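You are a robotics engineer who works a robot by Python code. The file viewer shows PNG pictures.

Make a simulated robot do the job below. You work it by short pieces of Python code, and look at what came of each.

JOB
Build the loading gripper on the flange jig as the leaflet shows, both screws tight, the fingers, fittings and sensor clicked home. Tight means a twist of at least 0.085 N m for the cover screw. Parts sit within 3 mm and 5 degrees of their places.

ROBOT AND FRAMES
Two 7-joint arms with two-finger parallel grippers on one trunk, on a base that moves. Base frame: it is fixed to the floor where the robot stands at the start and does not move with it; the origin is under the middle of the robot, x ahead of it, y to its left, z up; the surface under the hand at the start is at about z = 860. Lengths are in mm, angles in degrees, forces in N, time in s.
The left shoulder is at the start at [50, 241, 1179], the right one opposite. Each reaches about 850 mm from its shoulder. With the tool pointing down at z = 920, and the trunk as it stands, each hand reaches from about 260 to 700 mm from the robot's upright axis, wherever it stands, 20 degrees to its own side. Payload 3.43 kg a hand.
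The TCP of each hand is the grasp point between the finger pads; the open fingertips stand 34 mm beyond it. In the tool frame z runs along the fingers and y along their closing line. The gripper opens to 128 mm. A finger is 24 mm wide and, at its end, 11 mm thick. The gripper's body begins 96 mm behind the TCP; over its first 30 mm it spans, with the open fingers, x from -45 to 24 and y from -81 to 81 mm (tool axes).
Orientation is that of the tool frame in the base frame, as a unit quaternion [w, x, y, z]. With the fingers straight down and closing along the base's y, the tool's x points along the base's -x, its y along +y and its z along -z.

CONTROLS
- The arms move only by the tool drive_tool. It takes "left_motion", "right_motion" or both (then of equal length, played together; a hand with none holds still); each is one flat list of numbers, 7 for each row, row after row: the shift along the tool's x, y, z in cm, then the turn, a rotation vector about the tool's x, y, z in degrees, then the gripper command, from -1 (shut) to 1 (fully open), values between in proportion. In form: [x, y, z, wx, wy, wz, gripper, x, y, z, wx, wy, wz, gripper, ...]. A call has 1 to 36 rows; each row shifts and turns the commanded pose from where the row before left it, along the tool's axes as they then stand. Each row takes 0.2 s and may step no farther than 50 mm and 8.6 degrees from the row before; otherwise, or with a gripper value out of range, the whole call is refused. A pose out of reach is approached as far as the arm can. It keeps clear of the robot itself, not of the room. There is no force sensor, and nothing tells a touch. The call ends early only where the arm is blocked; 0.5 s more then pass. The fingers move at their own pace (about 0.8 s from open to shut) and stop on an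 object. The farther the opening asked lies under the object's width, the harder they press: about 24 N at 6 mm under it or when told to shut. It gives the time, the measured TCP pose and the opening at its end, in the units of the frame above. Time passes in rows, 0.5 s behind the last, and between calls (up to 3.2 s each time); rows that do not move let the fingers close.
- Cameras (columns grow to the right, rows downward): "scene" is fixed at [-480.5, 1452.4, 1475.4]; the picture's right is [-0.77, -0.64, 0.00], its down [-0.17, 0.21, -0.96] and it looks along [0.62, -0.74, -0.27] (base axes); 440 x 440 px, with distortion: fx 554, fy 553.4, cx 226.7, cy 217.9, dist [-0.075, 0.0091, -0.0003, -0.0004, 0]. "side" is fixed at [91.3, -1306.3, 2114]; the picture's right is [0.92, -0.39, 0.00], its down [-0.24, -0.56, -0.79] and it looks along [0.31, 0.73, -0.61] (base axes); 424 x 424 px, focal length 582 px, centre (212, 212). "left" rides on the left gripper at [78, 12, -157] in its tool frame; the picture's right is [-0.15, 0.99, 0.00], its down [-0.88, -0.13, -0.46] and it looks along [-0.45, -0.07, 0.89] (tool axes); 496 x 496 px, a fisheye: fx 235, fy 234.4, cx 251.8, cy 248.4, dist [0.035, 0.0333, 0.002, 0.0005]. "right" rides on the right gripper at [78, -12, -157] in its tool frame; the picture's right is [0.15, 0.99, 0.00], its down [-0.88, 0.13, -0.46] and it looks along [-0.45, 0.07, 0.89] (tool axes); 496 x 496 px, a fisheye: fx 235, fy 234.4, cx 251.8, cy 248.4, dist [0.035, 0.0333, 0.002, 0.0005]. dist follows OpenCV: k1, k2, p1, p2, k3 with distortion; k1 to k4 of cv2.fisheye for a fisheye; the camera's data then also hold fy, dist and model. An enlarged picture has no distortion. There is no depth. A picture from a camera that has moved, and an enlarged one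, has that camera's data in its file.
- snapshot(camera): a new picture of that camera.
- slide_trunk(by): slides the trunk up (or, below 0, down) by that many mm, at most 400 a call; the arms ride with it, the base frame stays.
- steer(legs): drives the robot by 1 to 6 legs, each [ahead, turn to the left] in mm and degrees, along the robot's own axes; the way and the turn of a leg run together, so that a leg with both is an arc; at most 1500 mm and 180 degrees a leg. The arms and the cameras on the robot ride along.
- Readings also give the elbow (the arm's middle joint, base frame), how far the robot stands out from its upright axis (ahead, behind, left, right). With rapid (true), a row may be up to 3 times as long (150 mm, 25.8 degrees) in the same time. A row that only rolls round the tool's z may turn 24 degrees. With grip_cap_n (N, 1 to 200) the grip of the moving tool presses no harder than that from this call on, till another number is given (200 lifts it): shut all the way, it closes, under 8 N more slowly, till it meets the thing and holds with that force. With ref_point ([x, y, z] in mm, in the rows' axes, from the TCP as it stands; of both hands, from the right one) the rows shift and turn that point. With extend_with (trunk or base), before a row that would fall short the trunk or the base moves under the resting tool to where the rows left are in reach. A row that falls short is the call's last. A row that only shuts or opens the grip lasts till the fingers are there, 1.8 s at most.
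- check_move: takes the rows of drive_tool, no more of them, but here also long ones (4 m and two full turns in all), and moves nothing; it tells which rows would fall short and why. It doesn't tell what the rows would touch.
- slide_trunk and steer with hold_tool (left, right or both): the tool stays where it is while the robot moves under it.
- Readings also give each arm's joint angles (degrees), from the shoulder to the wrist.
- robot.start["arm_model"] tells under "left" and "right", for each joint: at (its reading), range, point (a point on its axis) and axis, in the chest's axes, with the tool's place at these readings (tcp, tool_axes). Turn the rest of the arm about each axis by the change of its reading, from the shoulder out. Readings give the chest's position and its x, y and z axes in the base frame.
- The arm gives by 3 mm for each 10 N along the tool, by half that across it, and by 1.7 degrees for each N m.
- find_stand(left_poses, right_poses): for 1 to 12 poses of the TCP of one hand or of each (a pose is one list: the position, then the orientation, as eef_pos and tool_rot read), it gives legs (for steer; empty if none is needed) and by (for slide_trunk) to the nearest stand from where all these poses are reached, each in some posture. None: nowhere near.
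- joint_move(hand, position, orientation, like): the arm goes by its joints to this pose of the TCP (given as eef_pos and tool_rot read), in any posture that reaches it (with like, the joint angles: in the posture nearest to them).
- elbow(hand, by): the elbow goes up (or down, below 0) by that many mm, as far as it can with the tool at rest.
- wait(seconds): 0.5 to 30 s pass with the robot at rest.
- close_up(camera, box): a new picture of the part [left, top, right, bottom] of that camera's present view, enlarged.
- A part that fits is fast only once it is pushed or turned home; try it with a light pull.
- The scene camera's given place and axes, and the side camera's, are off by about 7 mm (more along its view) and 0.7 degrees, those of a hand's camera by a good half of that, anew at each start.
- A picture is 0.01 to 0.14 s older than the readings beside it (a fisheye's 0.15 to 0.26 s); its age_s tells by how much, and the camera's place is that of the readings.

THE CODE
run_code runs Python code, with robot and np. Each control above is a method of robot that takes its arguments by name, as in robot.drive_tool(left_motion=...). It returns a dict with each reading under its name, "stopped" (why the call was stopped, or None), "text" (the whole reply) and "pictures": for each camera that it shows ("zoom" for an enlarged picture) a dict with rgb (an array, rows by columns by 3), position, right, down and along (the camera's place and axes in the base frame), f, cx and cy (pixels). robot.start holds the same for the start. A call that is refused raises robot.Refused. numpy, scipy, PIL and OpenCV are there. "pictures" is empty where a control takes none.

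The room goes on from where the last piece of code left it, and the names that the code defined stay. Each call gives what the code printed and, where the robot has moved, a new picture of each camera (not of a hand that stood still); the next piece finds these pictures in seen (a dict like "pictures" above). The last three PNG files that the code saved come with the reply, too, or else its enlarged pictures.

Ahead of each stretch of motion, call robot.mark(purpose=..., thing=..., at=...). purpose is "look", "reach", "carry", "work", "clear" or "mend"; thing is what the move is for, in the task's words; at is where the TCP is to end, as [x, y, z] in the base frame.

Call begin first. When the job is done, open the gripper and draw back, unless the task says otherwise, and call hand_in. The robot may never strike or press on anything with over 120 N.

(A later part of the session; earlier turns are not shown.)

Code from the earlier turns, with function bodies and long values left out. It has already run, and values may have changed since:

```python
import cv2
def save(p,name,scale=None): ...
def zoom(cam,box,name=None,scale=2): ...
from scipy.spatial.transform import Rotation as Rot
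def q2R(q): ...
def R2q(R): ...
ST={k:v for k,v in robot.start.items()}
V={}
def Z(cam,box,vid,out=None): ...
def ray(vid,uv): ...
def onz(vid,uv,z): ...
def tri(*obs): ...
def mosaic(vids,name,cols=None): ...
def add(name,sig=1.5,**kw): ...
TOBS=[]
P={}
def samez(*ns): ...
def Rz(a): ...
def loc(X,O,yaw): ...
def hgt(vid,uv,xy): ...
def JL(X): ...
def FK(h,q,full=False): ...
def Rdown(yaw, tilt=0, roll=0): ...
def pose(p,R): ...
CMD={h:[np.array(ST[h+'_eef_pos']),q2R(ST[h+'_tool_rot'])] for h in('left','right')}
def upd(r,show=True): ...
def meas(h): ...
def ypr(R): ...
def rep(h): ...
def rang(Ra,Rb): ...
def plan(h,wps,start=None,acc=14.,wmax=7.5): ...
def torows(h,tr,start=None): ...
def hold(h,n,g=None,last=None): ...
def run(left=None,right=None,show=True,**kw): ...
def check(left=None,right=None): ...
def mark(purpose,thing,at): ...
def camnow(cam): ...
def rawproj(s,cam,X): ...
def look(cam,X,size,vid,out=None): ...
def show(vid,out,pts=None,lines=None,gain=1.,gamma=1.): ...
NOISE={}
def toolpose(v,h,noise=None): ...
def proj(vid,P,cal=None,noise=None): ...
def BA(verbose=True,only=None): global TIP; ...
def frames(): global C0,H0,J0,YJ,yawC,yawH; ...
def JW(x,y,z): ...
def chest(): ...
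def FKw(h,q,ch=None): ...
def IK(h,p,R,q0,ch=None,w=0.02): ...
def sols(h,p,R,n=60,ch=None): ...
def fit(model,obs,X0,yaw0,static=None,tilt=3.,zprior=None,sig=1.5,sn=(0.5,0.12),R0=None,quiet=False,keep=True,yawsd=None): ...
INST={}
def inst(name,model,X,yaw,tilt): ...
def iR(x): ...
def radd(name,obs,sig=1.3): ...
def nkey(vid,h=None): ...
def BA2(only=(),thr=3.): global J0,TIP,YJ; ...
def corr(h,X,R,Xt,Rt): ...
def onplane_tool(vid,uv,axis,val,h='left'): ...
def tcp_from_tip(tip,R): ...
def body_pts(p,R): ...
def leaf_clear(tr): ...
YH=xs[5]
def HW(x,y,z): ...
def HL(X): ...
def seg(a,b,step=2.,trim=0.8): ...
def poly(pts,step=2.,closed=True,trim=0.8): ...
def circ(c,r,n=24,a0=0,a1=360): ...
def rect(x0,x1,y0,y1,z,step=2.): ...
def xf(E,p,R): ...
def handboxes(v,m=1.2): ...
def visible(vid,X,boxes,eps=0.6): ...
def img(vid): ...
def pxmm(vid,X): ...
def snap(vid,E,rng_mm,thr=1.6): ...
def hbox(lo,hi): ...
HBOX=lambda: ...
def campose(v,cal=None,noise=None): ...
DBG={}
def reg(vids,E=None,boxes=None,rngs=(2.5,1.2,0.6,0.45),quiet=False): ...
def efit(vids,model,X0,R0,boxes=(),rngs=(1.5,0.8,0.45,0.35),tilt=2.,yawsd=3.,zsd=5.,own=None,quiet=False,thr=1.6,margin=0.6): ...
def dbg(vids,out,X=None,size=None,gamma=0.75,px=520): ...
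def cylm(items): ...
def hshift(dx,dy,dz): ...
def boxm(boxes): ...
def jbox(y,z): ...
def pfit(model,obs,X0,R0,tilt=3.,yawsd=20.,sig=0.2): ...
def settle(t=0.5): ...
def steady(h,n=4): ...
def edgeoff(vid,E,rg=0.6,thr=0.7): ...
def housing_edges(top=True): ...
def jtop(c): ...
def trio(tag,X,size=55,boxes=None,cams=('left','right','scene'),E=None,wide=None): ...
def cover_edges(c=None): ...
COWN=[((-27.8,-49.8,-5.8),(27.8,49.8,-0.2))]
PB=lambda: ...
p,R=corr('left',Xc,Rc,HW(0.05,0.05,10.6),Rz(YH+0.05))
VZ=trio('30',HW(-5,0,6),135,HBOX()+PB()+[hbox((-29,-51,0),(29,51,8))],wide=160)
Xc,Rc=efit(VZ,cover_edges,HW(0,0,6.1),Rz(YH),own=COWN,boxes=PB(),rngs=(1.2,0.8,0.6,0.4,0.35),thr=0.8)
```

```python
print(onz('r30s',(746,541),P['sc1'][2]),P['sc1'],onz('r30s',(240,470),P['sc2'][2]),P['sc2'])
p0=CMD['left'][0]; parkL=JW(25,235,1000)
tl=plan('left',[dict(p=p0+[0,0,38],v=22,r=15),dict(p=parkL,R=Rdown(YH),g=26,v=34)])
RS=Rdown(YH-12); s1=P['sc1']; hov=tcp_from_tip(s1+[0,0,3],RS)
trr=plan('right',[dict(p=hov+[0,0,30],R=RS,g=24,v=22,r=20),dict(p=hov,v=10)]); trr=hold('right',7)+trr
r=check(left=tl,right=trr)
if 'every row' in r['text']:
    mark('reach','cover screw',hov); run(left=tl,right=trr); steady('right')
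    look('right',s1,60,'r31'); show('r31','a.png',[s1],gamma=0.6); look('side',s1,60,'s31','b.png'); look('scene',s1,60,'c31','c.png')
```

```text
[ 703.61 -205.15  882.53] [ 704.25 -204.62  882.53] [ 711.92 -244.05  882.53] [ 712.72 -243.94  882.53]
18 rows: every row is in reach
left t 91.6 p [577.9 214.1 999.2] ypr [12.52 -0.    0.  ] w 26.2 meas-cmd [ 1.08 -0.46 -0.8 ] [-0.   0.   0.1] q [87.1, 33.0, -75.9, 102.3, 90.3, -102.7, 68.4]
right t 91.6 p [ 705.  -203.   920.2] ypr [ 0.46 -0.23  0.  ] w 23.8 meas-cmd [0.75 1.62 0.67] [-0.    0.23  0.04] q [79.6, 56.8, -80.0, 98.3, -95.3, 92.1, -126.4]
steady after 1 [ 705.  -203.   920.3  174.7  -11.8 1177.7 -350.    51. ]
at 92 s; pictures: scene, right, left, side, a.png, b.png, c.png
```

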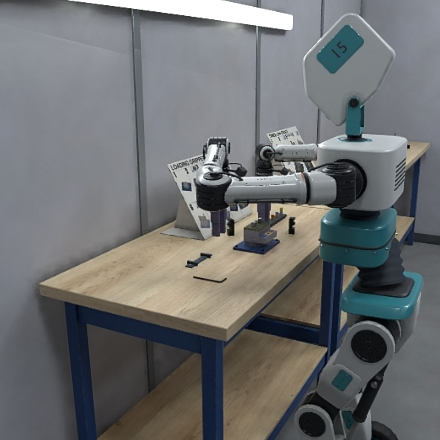

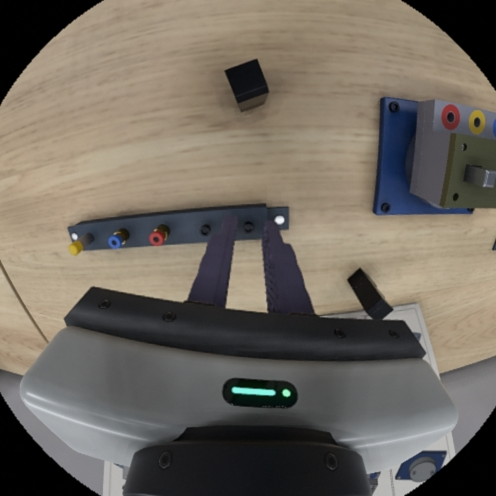

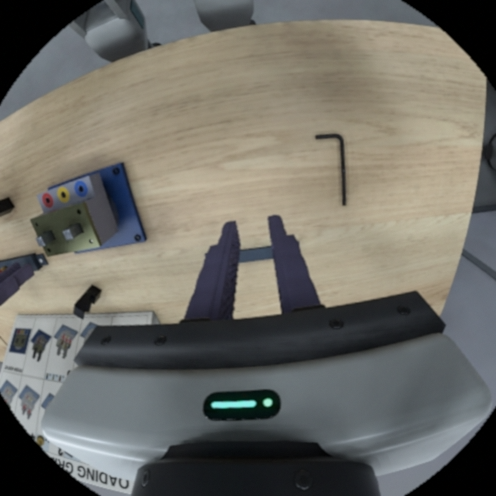

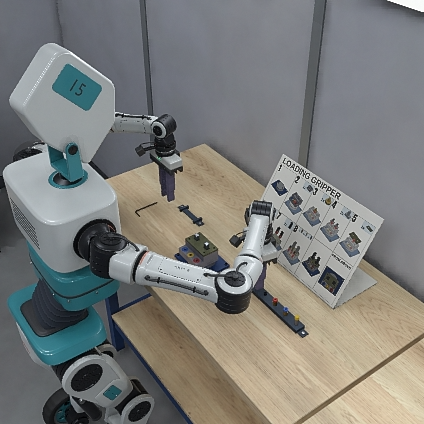

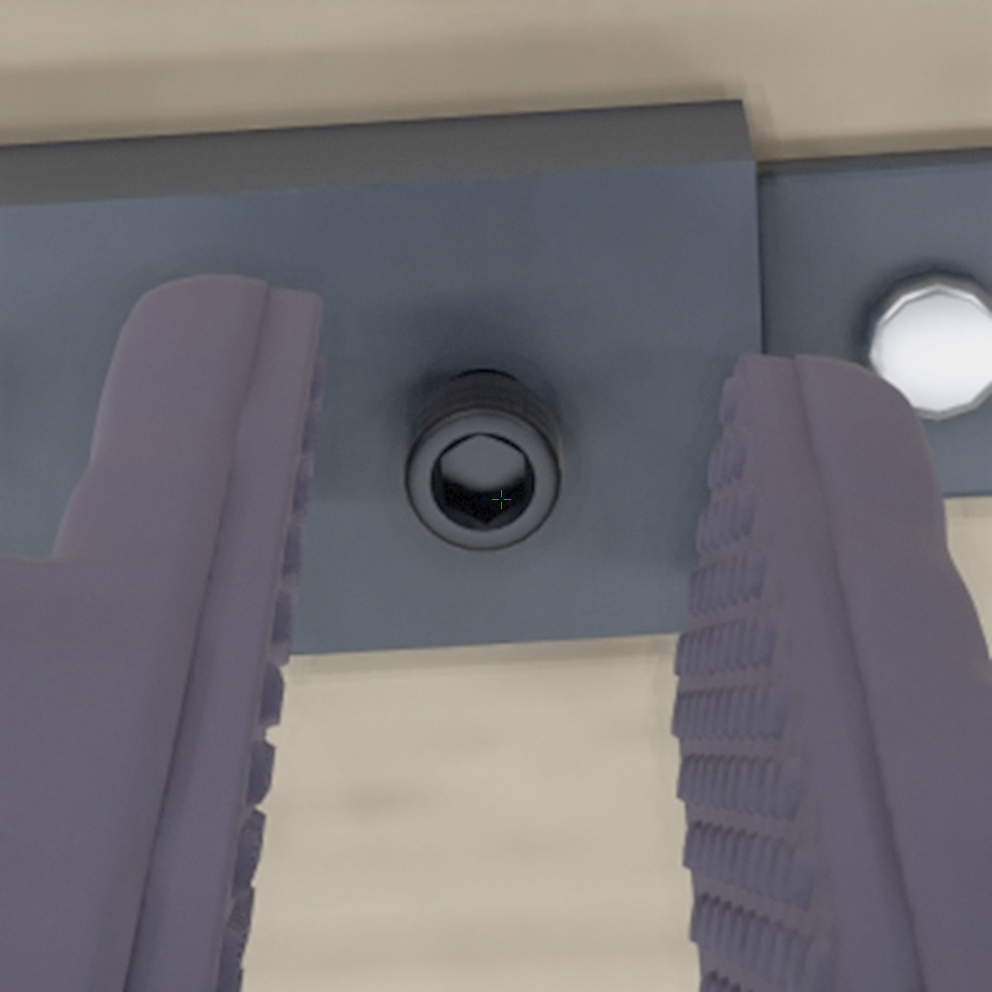

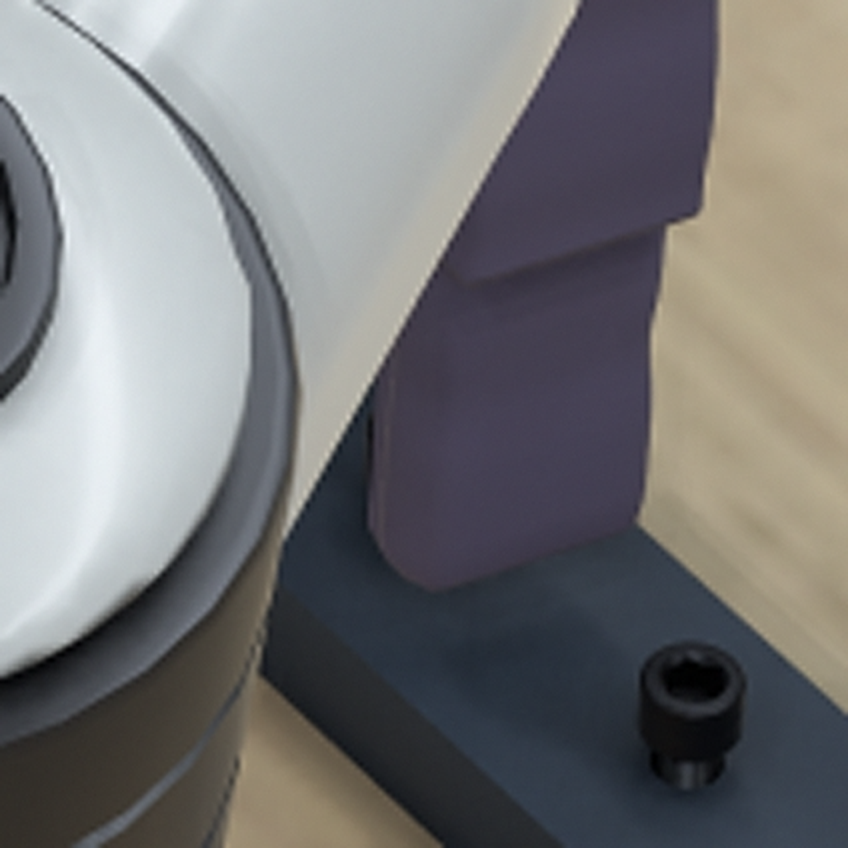

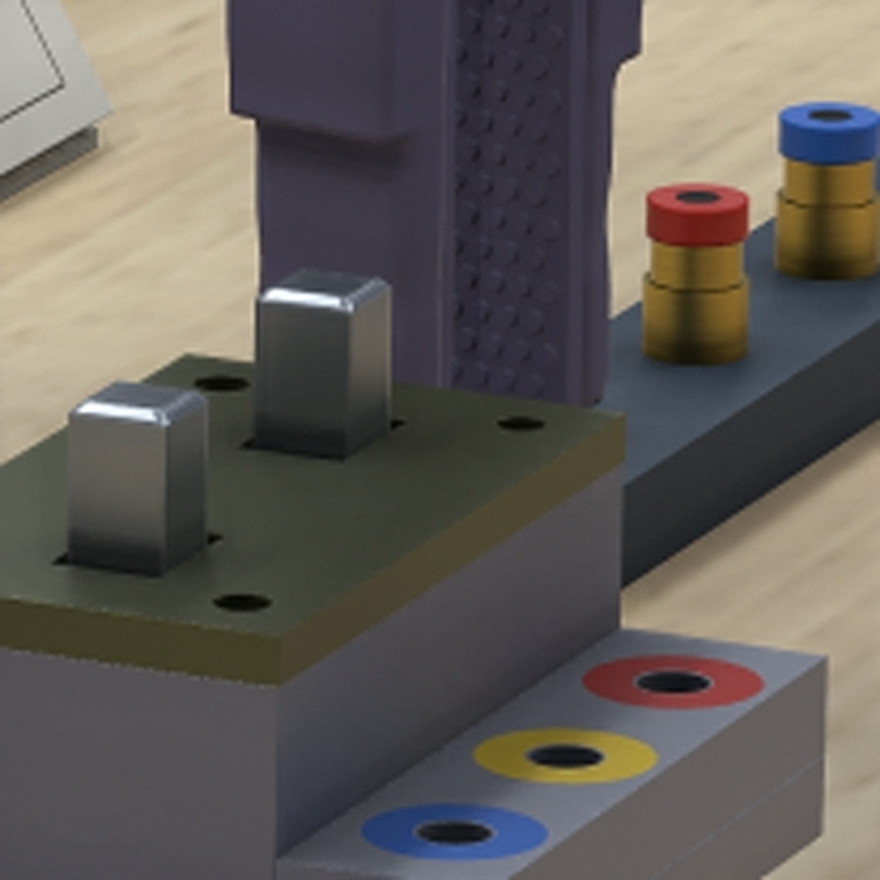

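```python
def intool(vid,uv,z=None,zt=None):
    h=V[vid]['cam']; tp,tR=toolpose(V[vid],h)
    if z is not None: return (onz(vid,uv,z)-tp)@tR
    return onplane_tool(vid,uv,2,zt,h)
print('tips',intool('r31',(322,295),zt=34),intool('r31',(744,355),zt=34),ST['right_grip_width'])
print('tips30',intool('r30s',(157,505),zt=34),intool('r30s',(730,587),zt=34))
print('left tips',intool('l23',(244,394),zt=34),intool('l23',(714,323),zt=34))
o=intool('r31',(482.5,480),z=s1[2]); print('screw top',o)
print('head dia',np.linalg.norm(onz('r31',(406,478),s1[2]-0.5)-onz('r31',(559,478),s1[2]-0.5)),'socket mouth',np.linalg.norm(onz('r31',(431,480),s1[2])-onz('r31',(534,480),s1[2])))
print('head2 top/bottom/rack',[hgt('s31',uv,P['sc2']+k*np.array([-0.5,-0.87,0]))[2] for uv,k in[((694,678),0),((690,757),5),((688,790),3.3)]])
print('tip z by side',hgt('s31',(432,592),toolpose(V['s31'],'right')[0]+toolpose(V['s31'],'right')[1]@[9.5,-22,34]))
show('r31','a.png',gain=2.2,gamma=0.7)
```

```text
tips [ 13.51 -14.11  34.  ] [13.4  11.06 34.  ] 23.8
tips30 [ 11.72 -15.41  34.  ] [11.47 16.16 34.  ]
left tips [ 11.67 -16.34  34.  ] [11.86 17.39 34.  ]
screw top [ 1.74 -3.   37.78]
head dia 9.430838487918079 socket mouth 6.334417613096587
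head2 top/bottom/rack [np.float64(882.6647868241005), np.float64(877.4990495558379), np.float64(871.4906863996373)]
tip z by side [ 695.7  -225.17  883.17]
at 92 s; pictures: a.png
```

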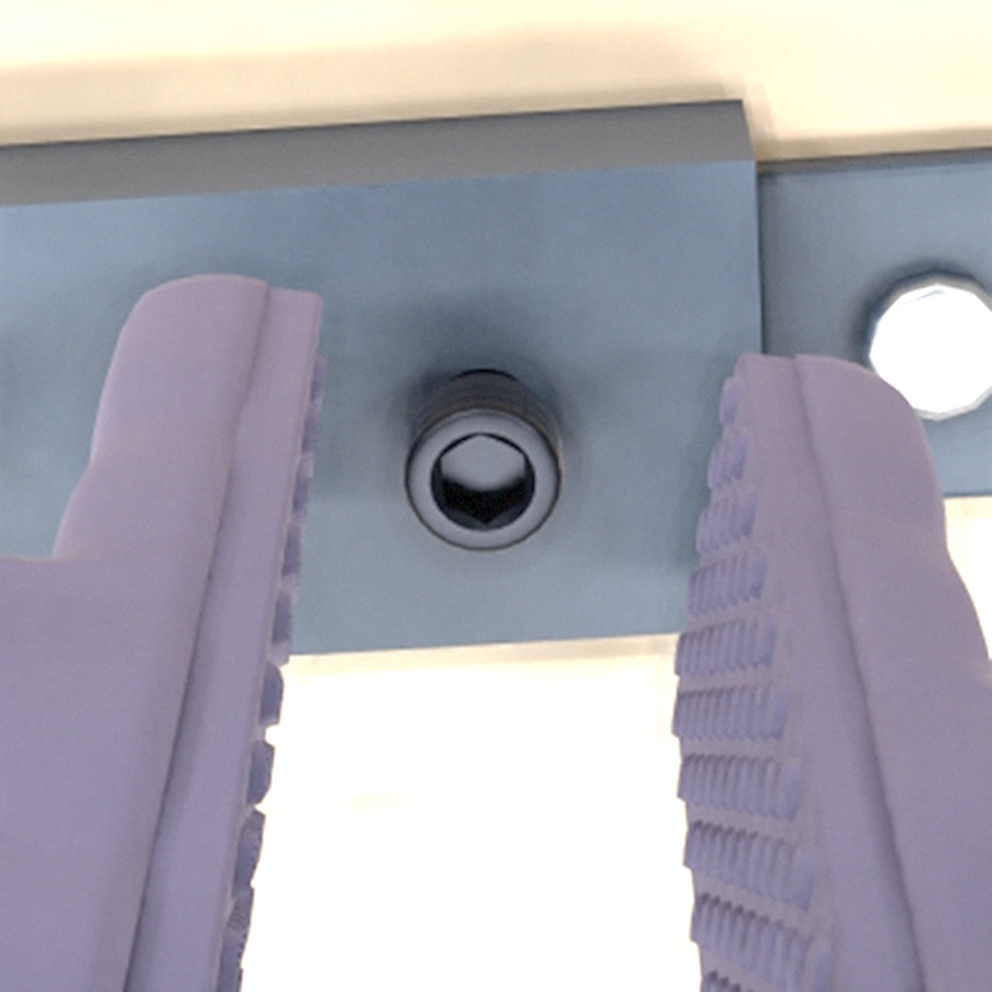

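```python
for h in('left','right'):
    seen_t=set()
    for k,v in V.items():
        if v['cam']==h and v['t'] not in seen_t:
            seen_t.add(v['t']); print(k,v['t'],(v['position']-v[h+'_p'])@v[h+'_R'],np.degrees(Rot.from_matrix(v[h+'_R'].T@v['R']).as_rotvec()),NOISE.get((h,v['t']),np.zeros(6))[:3],v['age_s'])
```

```text
l_all 0.0 [  77.68   11.76 -158.1 ] [-20.05 -23.29  96.43] [-0.16 -0.18 -0.52] 0.199
l2_jig 6.1 [  76.41   11.17 -156.03] [-20.23 -23.12  96.22] [-0.71 -0.58  0.47] 0.206
l3_h 9.6 [  78.68   10.88 -158.17] [-20.09 -23.29  96.49] [ 0.63  0.52 -0.67] 0.188
l5 13.4 [  77.42   11.61 -155.61] [-19.97 -23.34  96.35] [-0.71 -0.2  -0.15] 0.187
l6 19.7 [  76.85    9.85 -156.28] [-20.12 -23.16  96.33] [0.28 0.34 0.74] 0.218
l7 22.2 [  75.35   11.73 -157.28] [-20.07 -23.07  96.38] [0. 0. 0.] 0.217
l8 23.7 [  75.41   11.65 -157.18] [-20.07 -23.06  96.39] [0. 0. 0.] 0.217
l9 28.7 [  77.28   10.1  -155.19] [-20.13 -23.42  96.29] [-1.33  1.    0.82] 0.198
l11 30.6 [  76.92   12.37 -154.74] [-20.01 -23.46  96.34] [-0.39 -0.76 -0.19] 0.197
l12 36.1 [  77.32   12.48 -155.65] [-19.91 -23.39  96.54] [-0.22  0.13 -0.22] 0.195
l13 41.3 [  77.8    10.62 -156.23] [-20.   -23.29  96.39] [0.26 0.7  0.29] 0.193
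l14 42.7 [  77.43   12.81 -156.44] [-19.97 -23.27  96.39] [-0.45 -1.56 -0.46] 0.193
l15 44.4 [  78.23   11.83 -155.77] [-19.9  -23.31  96.33] [-0.08 -0.08 -0.22] 0.192
l16 47.4 [  77.35   10.73 -155.56] [-20.22 -23.11  96.4 ] [0. 0. 0.] 0.191
l17 52.8 [  78.24   10.31 -156.08] [-20.11 -23.15  96.37] [ 0.88 -0.18  2.1 ] 0.206
l18 53.3 [  76.46   12.89 -157.68] [-19.98 -23.27  96.34] [-0.86  1.01  0.01] 0.216
l19 53.8 [  76.55   12.91 -157.68] [-19.97 -23.28  96.34] [-0.63  0.9  -0.39] 0.192
l20 55.1 [  78.07   12.53 -156.48] [-20.09 -23.11  96.36] [-0.44 -1.17  0.7 ] 0.188
l22 61.9 [  76.94   10.92 -155.5 ] [-20.18 -23.27  96.41] [0. 0. 0.] 0.206
l23 65.0 [  77.43   12.34 -155.78] [-19.95 -23.45  96.44] [0. 0. 0.] 0.201
l24 70.8 [  79.8    11.69 -156.11] [-20.1  -23.36  96.3 ] [-0.07 -0.82 -0.11] 0.202
l25 72.2 [  77.33   12.01 -156.33] [-19.91 -23.22  96.38] [-0.14 -0.24  0.46] 0.199
l26 77.0 [  78.4    11.55 -156.62] [-20.07 -23.37  96.32] [0. 0. 0.] 0.197
l27 82.5 [  78.79   11.63 -156.83] [-20.02 -23.31  96.27] [-0.43 -0.66 -0.2 ] 0.188
l28 85.4 [  77.89   11.12 -155.24] [-20.02 -23.23  96.27] [-0.32  0.49  1.07] 0.197
l29 86.6 [  78.58   14.55 -156.53] [-19.86 -23.35  96.59] [-1.55 -0.33 -0.15] 0.21
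l30 87.4 [  78.23   13.34 -156.83] [-19.91 -23.24  96.56] [-0.15 -0.85 -0.84] 0.21
r_jig 0.0 [  77.61  -11.49 -156.27] [-22.37 -19.48  79.91] [-0.43 -0.2  -0.07] 0.215
r2_jig 6.1 [  77.05  -12.34 -156.8 ] [-22.26 -19.17  80.1 ] [0.01 0.13 0.35] 0.223
r3_jig 9.6 [  78.31  -11.09 -155.06] [-22.23 -19.25  79.85] [ 1.26 -0.05  0.46] 0.205
r9 28.7 [  78.    -11.06 -155.76] [-22.28 -19.33  79.89] [ 0.56  0.17 -1.16] 0.214
r10 30.0 [  78.38   -9.95 -155.76] [-22.22 -19.25  80.01] [0. 0. 0.] 0.214
r11 30.6 [  78.36   -9.86 -155.76] [-22.19 -19.25  80.  ] [0. 0. 0.] 0.214
r12 36.1 [  78.47   -9.93 -155.76] [-22.24 -19.27  80.  ] [ 1.   -0.58  0.24] 0.212
r13 41.3 [  77.35  -12.33 -157.96] [-22.29 -19.39  79.93] [ 0.18 -0.5  -1.09] 0.21
r14 42.7 [  78.92  -12.5  -157.46] [-22.23 -19.26  79.92] [ 0.9  0.2 -0.5] 0.209
r15 44.4 [  78.92  -12.5  -157.46] [-22.23 -19.27  79.93] [ 0.65  0.27 -0.32] 0.208
r16 47.4 [  78.92  -12.5  -157.46] [-22.23 -19.27  79.92] [ 0.76 -0.09 -0.42] 0.207
r17 52.8 [  77.49  -11.07 -156.46] [-22.14 -19.24  79.97] [ 1.38 -0.33  2.23] 0.222
r18 53.3 [  76.34  -12.85 -156.36] [-22.15 -19.21  79.91] [0.01 0.06 1.31] 0.232
r19 53.8 [  76.31  -12.75 -156.36] [-22.13 -19.19  79.9 ] [0.3  0.01 0.86] 0.208
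r20 55.1 [  76.34  -12.85 -156.46] [-22.14 -19.2   79.9 ] [0.22 0.02 0.76] 0.205
r21 55.9 [  76.41  -12.73 -156.46] [-22.14 -19.2   79.9 ] [0. 0. 0.] 0.204
r22 61.9 [  76.44  -10.58 -156.04] [-22.13 -19.24  80.04] [0.64 1.71 0.85] 0.222
r24 70.8 [  76.65  -10.56 -155.89] [-22.16 -19.32  80.04] [ 0.23 -0.29  1.29] 0.219
r25 72.2 [  76.54  -10.49 -155.89] [-22.16 -19.31  80.03] [ 0.18 -0.34  1.29] 0.215
r26 77.0 [  76.56  -10.58 -155.99] [-22.17 -19.33  80.04] [ 0.16 -0.33  1.  ] 0.213
r27 82.5 [  76.63  -10.47 -155.89] [-22.16 -19.32  80.04] [-0.05 -0.65  1.15] 0.204
r28 85.4 [  76.65  -10.56 -155.89] [-22.17 -19.32  80.03] [-0.02 -0.69  0.59] 0.213
r29 86.6 [  76.34  -10.6  -156.04] [-22.11 -19.23  80.05] [ 0.07 -0.49  1.05] 0.226
r30 87.4 [  76.65  -10.56 -155.99] [-22.16 -19.32  80.03] [ 0.09 -0.41 -0.9 ] 0.226
r31 92.1 [  78.63  -12.97 -155.19] [-22.34 -19.35  79.87] [0. 0. 0.] 0.201
at 92 s; pictures: none, as the robot has not moved
```

```python
MOUNT={}
for h in('left','right'):
    vs={v['t']:v for v in V.values() if v['cam']==h}.values()
    MOUNT[h]=(np.mean([(v['position']-v[h+'_p'])@v[h+'_R'] for v in vs],0),Rot.from_matrix([v[h+'_R'].T@v['R'] for v in vs]).mean().as_matrix())
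def rigid(v):
    h=v['cam']
    if h not in MOUNT or v.get('rigid'): return
    m,Rm=MOUNT[h]; Rb=v['R']@Rm.T; pb=v['position']-Rb@m
    R=Rot.from_matrix([Rb,v[h+'_R']]).mean().as_matrix(); p=(pb+v[h+'_p'])/2
    v[h+'_p']=p; v[h+'_R']=R; v['position']=p+R@m; v['R']=R@Rm; v['rigid']=True
for v in V.values(): rigid(v)
_Z=Z
def Z(cam,box,vid,out=None):
    v=_Z(cam,box,vid,out); rigid(v); return v
NOISE.clear()
for h,vid,sx,sy,uv in [('right','r31',1,-1,(322,295)),('right','r31',1,1,(744,355)),('right','r30s',1,-1,(157,505)),('right','r30s',1,1,(730,587)),('left','l23',1,-1,(244,394)),('left','l23',1,1,(714,323)),('left','l16',1,-1,(254,355)),('left','l16',1,1,(725,285))]: TOBS.append((h,sx,sy,vid,np.array(uv,float),3.0))
add('sc1',2,r31=(482.5,480),r30s=(746,541)); add('sc2',2,r30s=(240,470),s31=(694,678))
radd('c0',dict(l26=dict(mp=(313.5,272.5),pp=(581.5,231.5),pm=(637.5,715.5),mm=(413,743)),c26=dict(pp=(180,511),mp=(427,555),pm=(477,336))))
radd('hs',dict(l17=dict(b=(135,257),y=(191,490),r=(242,696.5),s1=(270.5,179.5),uFL=(333,114),uBL=(504,84)))); radd('jig',dict(l17=dict(jC=(812,700))))
SN=(0.7,0.12); BA2(['hs','sc1','sc2','red','blue','yel'],thr=4)
xs=INST['hs']['x'].copy(); HS=xs[:3].copy(); YH=xs[5]; CFIX=np.zeros(6)
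print('tips',intool('r31',(322,295),zt=34),intool('r31',(744,355),zt=34),intool('r30s',(157,505),zt=34),intool('r30s',(730,587),zt=34))
s1=P['sc1']; print('screw top',intool('r31',(482.5,480),z=s1[2]), 'tool z',toolpose(V['r31'],'right')[0],CMD['right'][0])
reg('c22',boxes=HBOX()+jbox(-26,-12)); CFIX=NOISE[nkey('c22')].copy()
```

```text
cost 99.7 n 650 TIP [11.66  0.79 34.21] jig [602.54 -20.35 871.71   0.     0.    12.34]
scene [-6.8  -0.37 -4.61 -0.08  0.39  0.2 ]
side [-2.49  0.    4.6   0.05  0.14  0.21]
left [-0.44 -2.15  0.7  -0.08 -0.44  0.19]
right [ 1.55 -0.83 -2.31  0.09  0.03  0.21]
('left', 65.0) [-0.  0.  0. -0. -0. -0.]
('left', 77.0) [ 0.31  0.14 -0.06  0.04 -0.05  0.04]
('right', 87.4) [ 0.06  0.07  0.04  0.05 -0.05  0.01]
('right', 92.1) [-0.01  0.23  0.01  0.06  0.   -0.  ]
hs [602.82 -20.5  930.58  -0.01  -0.    12.44] jig frame [  0.23  -0.21 930.58] dyaw 0.1
sc1 [ 704.24 -204.87  882.5 ] jig frame [  59.9  -201.99  882.5 ]
sc2 [ 712.79 -243.97  882.51] jig frame [  59.89 -242.02  882.51]
red [ 722.04 -287.19  893.25] jig frame [  59.69 -286.22  893.25]
blue [ 731.88 -332.21  893.25] jig frame [  59.68 -332.3   893.25]
yel [ 741.37 -377.16  903.61] jig frame [  59.35 -378.24  903.61]
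  res ('jig', 'jD') r9 [4.69 0.69]
  res tip l_tips [0.25 5.04]
  res tip c_ltip [-4.1   0.17]
tips [ 11.88 -12.64  34.  ] [11.74 12.68 34.  ] [ 11.82 -15.93  34.  ] [11.61 15.72 34.  ]
screw top [ 0.21 -1.5  37.37] tool z [ 704.55 -203.45  919.87] [ 704.25 -204.62  919.53]
reg ['c22'] [-0.1  -0.06  0.09  0.   -0.09 -0.  ] n 342 med mm 0.044
at 92 s; pictures: none, as the robot has not moved
```

```python
def tshift(h,dx,dy,dz): return CMD[h][0]+CMD[h][1]@np.array([dx,dy,dz],float)
p=tshift('right',0.2,-1.5,9.2)
mark('reach','cover screw',p); run(right=plan('right',[dict(p=tshift('right',0.2,-1.5,4),v=4,r=2),dict(p=p,v=4)]),show=False); run(right=hold('right',1,g=0))
look('right',s1,60,'r32'); print(intool('r32',(0,0),zt=28)) if False else None
tgt=HW(-19,40,6+18+4+34)   # screw tip a few mm above the cover
tl=plan('right',[dict(p=p+[0,0,18],v=6,r=4),dict(p=p+[-12,15,95],v=30,r=35),dict(p=tgt+hshift(-25,-45,16),v=34,r=25),dict(p=tgt+[0,0,12],v=20,r=8),dict(p=tgt,v=6)],acc=10)
r=check(right=tl); print(ST['right_grip_width'])
if 'every row' in r['text'] and 7<ST['right_grip_width']<11:
    mark('carry','cover screw',tgt); run(right=tl); steady('right')
    look('scene',HW(-19,40,20),50,'c33z','a.png'); look('left',HW(-19,40,20),55,'l33z'); look('right',HW(-19,40,15),50,'r33z')
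    show('l33z','b.png',gamma=0.65); show('r33z','c.png',gamma=0.65)
```

```text
right t 94.1 p [ 704.6 -204.4  911.7] ypr [ 0.46 -0.23  0.  ] w 8.6 meas-cmd [0.54 1.72 1.37] [-0.    0.23  0.04] q [78.6, 57.0, -80.4, 98.2, -95.9, 91.0, -126.7]
19 rows: every row is in reach
8.6
right t 98.3 p [576.3  16.3 993.1] ypr [ 0.46 -0.23  0.  ] w 8.6 meas-cmd [0.66 1.83 0.52] [-0.    0.23  0.04] q [88.4, 25.2, -79.4, 107.4, -88.2, 99.8, -85.1]
steady after 1 [ 576.2   16.3  993.   174.7  -12.1 1181.6 -350.    51. ]
at 99 s; pictures: scene, right, side, a.png, b.png, c.png
```

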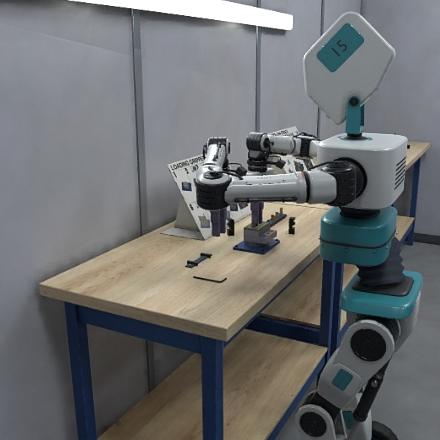

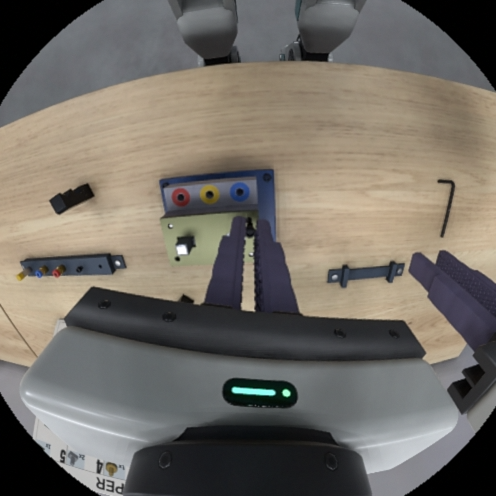

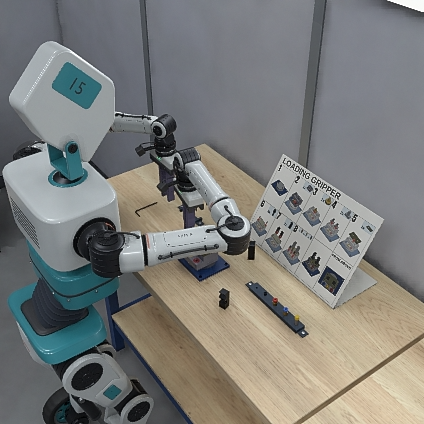

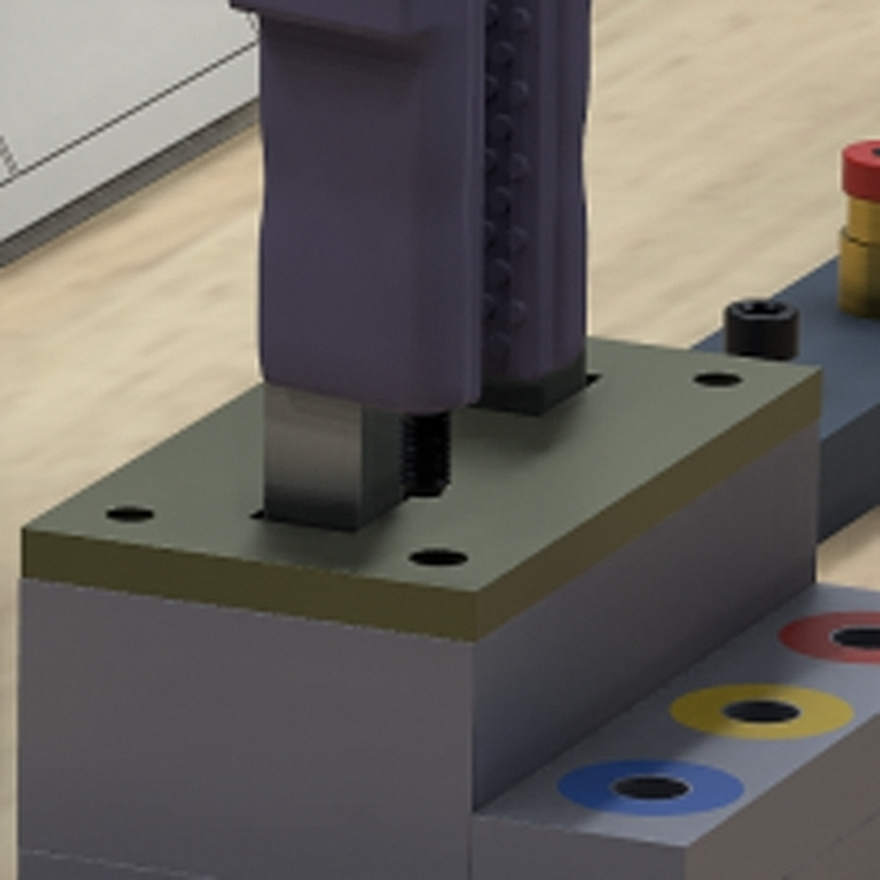

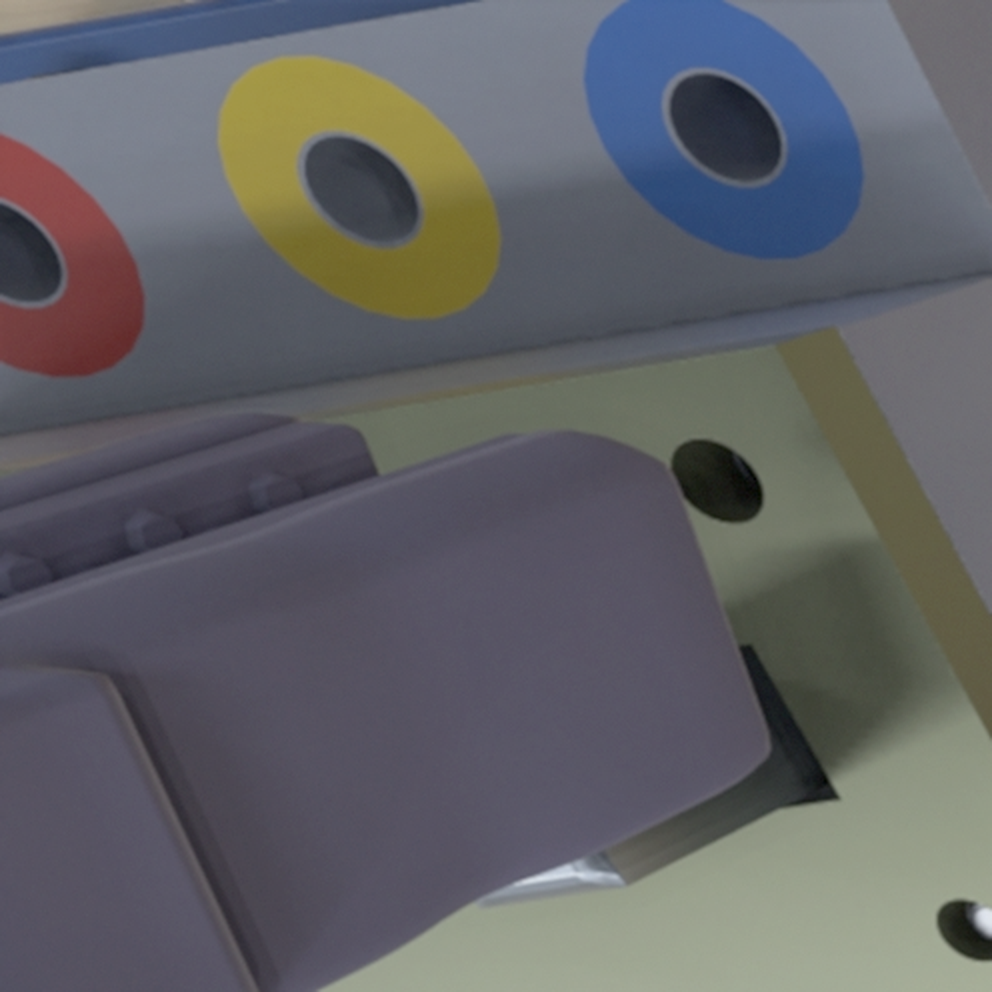

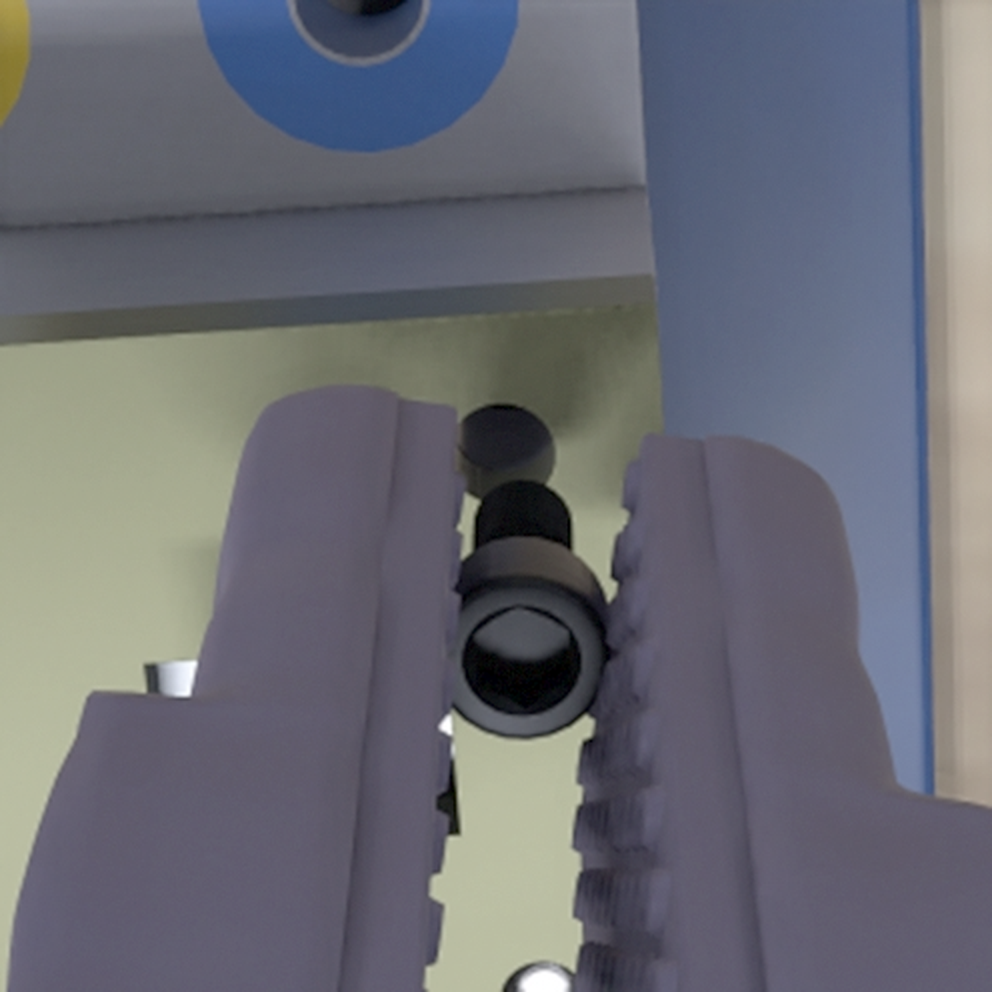

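```python
def asm_edges():
    ce=cover_edges().copy(); ce=ce[ce[:,2]>-5.9]; ce[:,2]+=6; ce[:,:2]+=[-0.1,-0.15]
    return xf(np.vstack([housing_edges(False),ce,rect(-28,28,-50,50,0,3)]),HS,Rz(YH))
ABOX=lambda:HBOX()+PB()+[hbox((-27.8,-49.8,0),(27.8,49.8,5.8))]
def regcam(cam,tag,boxes=None,size=135):
    k=dict(left='l',right='r',scene='c',side='s')[cam]; look(cam,HW(-10,0,0),size,k+tag)
    if cam=='scene': NOISE[nkey(k+tag)]=CFIX.copy()
    else: reg(k+tag,E=asm_edges(),boxes=ABOX()+(boxes or []))
for c in('right','left','scene'): regcam(c,'33')
DBG['c33']=(asm_edges()[:,:3],proj('c33',asm_edges()[:,:3])); dbg(['r33','l33','c33'],'a.png')
tp,tR=toolpose(V['r33z'],'right'); print('tool tip',HL(tp+34*tR[:,2]),ypr(tR))
print('head top',HL(onz('r33z',(522,660),tp[2]-28.2)),intool('r33z',(522,660),zt=28.2))
X,e=tri(('r33z',(523,527)),('c33z',(425,488))); print('tip',HL(X),e)
print('hole',HL(onz('r33z',(505,452),HS[2]+6)),HL(onz('c33z',(438,557),HS[2]+6)))
Z('scene',[251,218,265,232],'c33y'); show('c33y','b.png',gamma=0.5)
```

```text
reg ['r33'] [ 0.54 -0.3   0.78 -0.    0.25  0.  ] n 402 med mm 0.074
reg ['l33'] [-0.51 -0.47 -0.17 -0.09 -0.26 -0.11] n 370 med mm 0.111
tool tip [-17.59  41.12  29.12] [ 0.44 -0.48  0.06]
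head top [-17.54  41.09  34.92] [-0.   -0.01 28.2 ]
tip [-17.67  41.02  14.33] [0.19, 0.19]
hole [-19.29  40.07   6.  ] [-18.95  39.63   6.  ]
at 99 s; pictures: a.png, b.png
```

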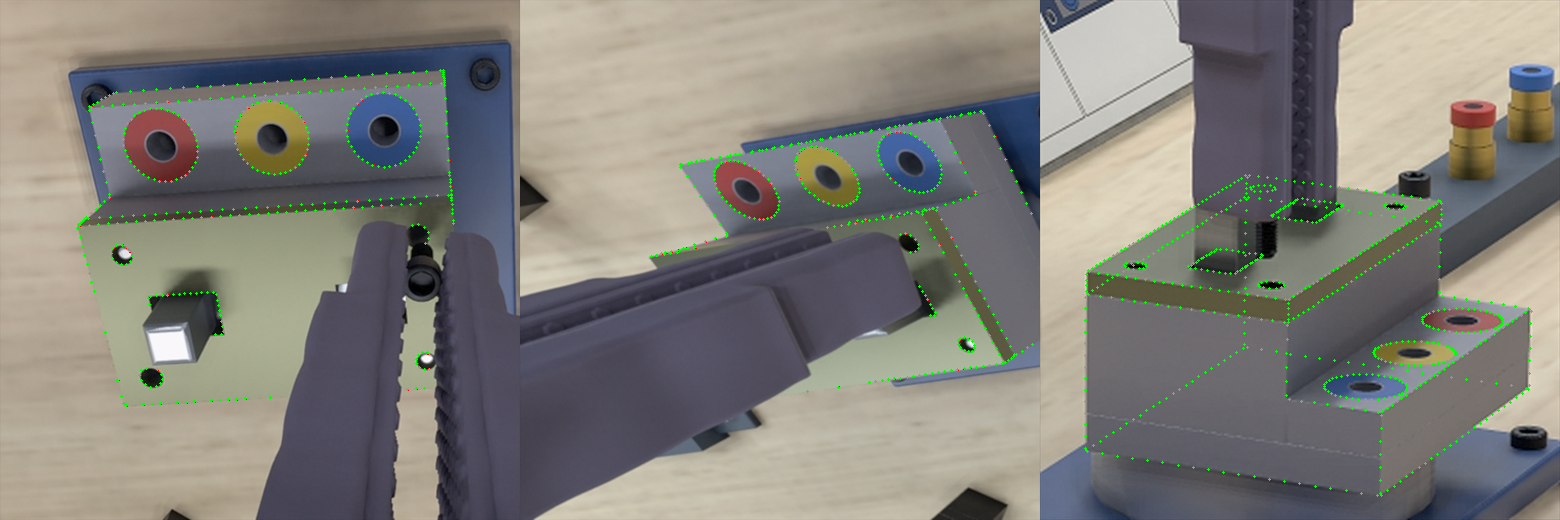

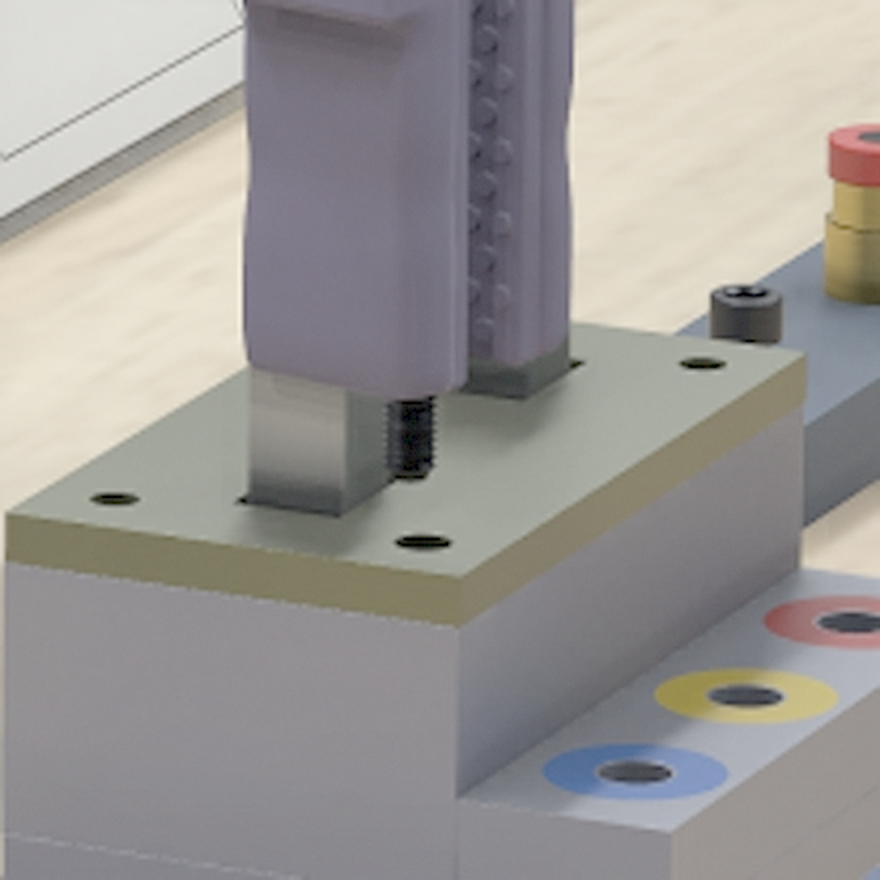

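```python
def tipz(tag,h='right'):
    regcam(h,tag); tp,tR=toolpose(V[h[0]+tag],h); t=HL(tp+34*tR[:,2]); print('fingertip',t,'cmd',HL(CMD[h][0]+34*CMD[h][1][:,2]),'yaw',round(ypr(tR)[0]-YH,2)); return t
p=CMD['right'][0]+hshift(-1.45,-1.05,-4.5)
run(right=plan('right',[dict(p=p,v=2.5,r=1),dict(p=p+[0,0,-10.7],v=2.2)]))
t=tipz('34'); Z('scene',[251,218,265,232],'c34y'); show('c34y','a.png',gamma=0.5); look('right',HW(-19,40,15),50,'r34z'); show('r34z','b.png',gamma=0.65)
```

```text
right t 100.4 p [574.7  14.7 977.8] ypr [ 0.46 -0.23  0.  ] w 8.6 meas-cmd [0.25 1.57 0.42] [-0.    0.23  0.04] q [86.8, 25.8, -80.6, 108.3, -90.0, 98.5, -85.0]
reg ['r34'] [ 0.85  0.04  1.26  0.    0.3  -0.07] n 398 med mm 0.076
fingertip [-19.31  39.86  14.51] cmd [-20.45  38.95  12.8 ] yaw -11.99
at 100 s; pictures: scene, right, side, a.png, b.png
```

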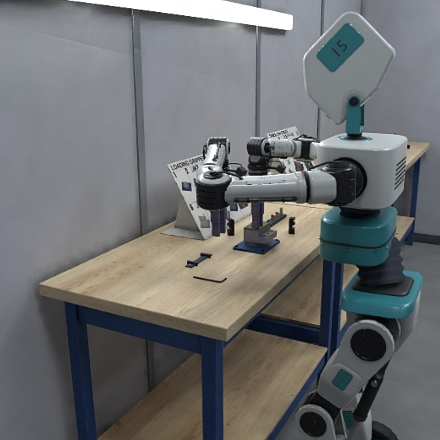

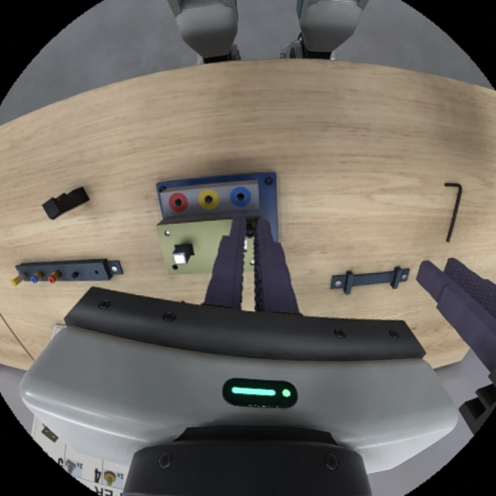

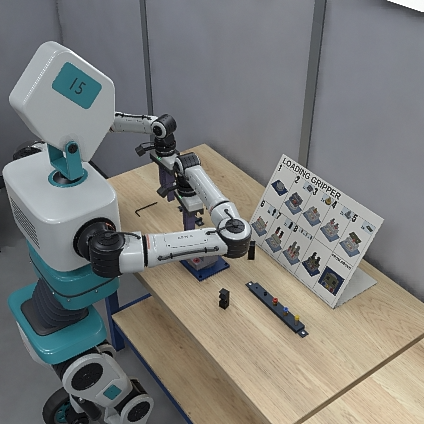

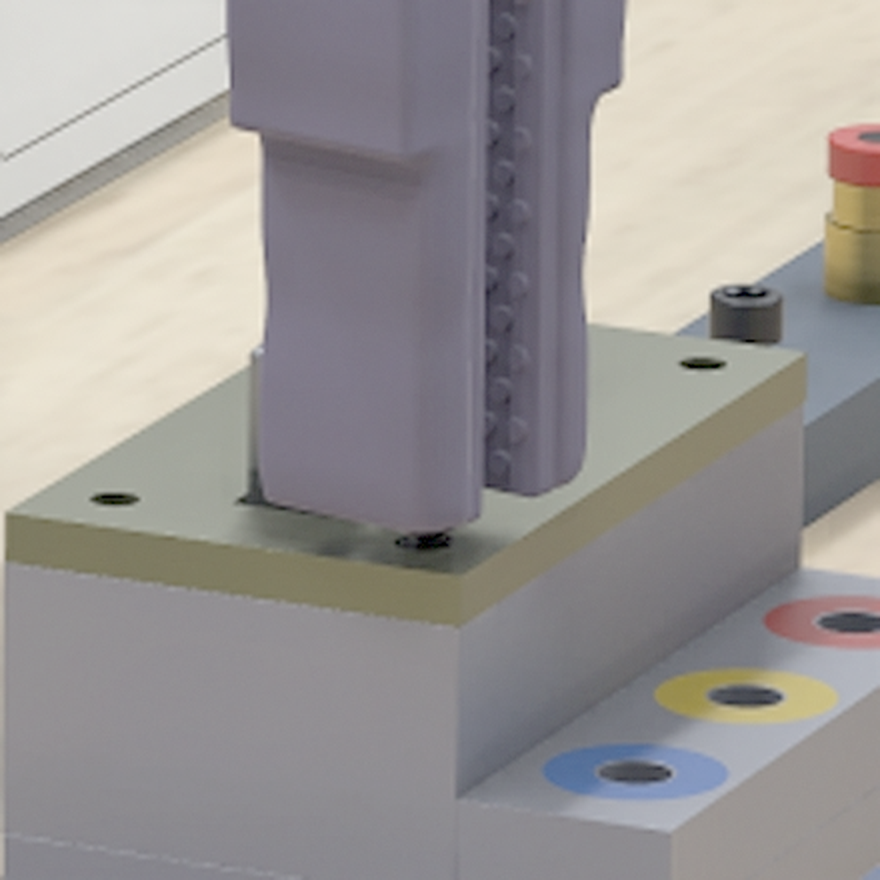

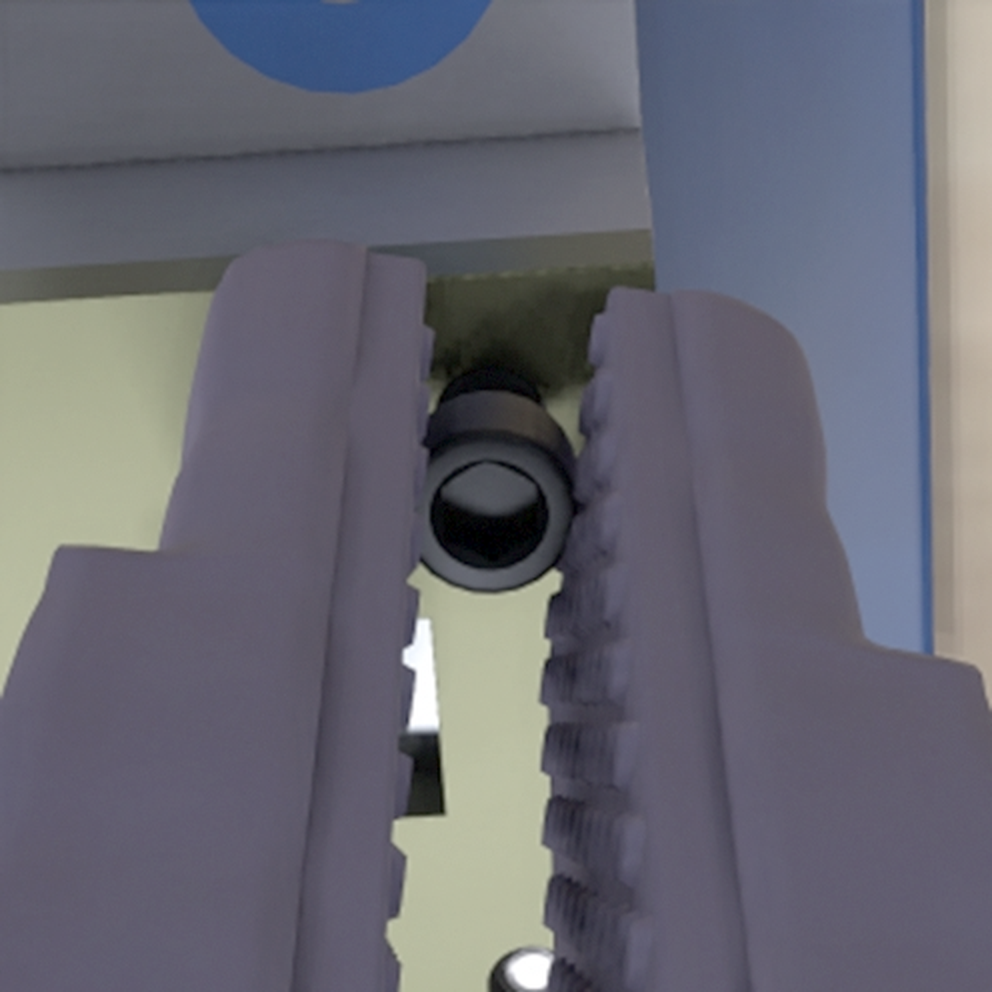

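```python
def track(a,b,box,rng=60):
    A=cv2.cvtColor(V[a]['rgb'],cv2.COLOR_RGB2GRAY).astype(np.float32);B=cv2.cvtColor(V[b]['rgb'],cv2.COLOR_RGB2GRAY).astype(np.float32)
    x0,y0,x1,y1=[int(t/2) for t in box]; r=cv2.matchTemplate(B,A[y0:y1,x0:x1],cv2.TM_CCOEFF_NORMED); _,m,_,(x,y)=cv2.minMaxLoc(r)
    f=lambda l,c,rr:0.5*(l-rr)/(l-2*c+rr)
    dx=x+f(r[y,x-1],r[y,x],r[y,x+1])-x0; dy=y+f(r[y-1,x],r[y,x],r[y+1,x])-y0
    k=pxmm(a,HW(-19,40,20)); return np.array([2*dx/k,2*dy/k/0.955]),round(m,2)
run(right=plan('right',[dict(p=CMD['right'][0]+[0,0,-3.5],v=1.8)]))
t=tipz('35'); Z('scene',[251,218,265,232],'c35y'); show('c35y','a.png',gamma=0.5); print(track('c34y','c35y',(300,60,610,250)))
```

```text
right t 101.1 p [575.1  14.6 972.9] ypr [ 0.46 -0.23  0.  ] w 8.6 meas-cmd [ 0.65  1.47 -0.98] [-0.    0.23  0.04] q [86.4, 25.8, -80.9, 108.3, -90.5, 98.1, -85.1]
reg ['r35'] [ 0.67  0.    2.61  0.01  0.26 -0.08] n 397 med mm 0.076
fingertip [-18.95  40.02  11.21] cmd [-20.45  38.95   9.3 ] yaw -12.05
(array([-0.19,  3.91]), 0.99)
at 101 s; pictures: scene, right, side, a.png
```

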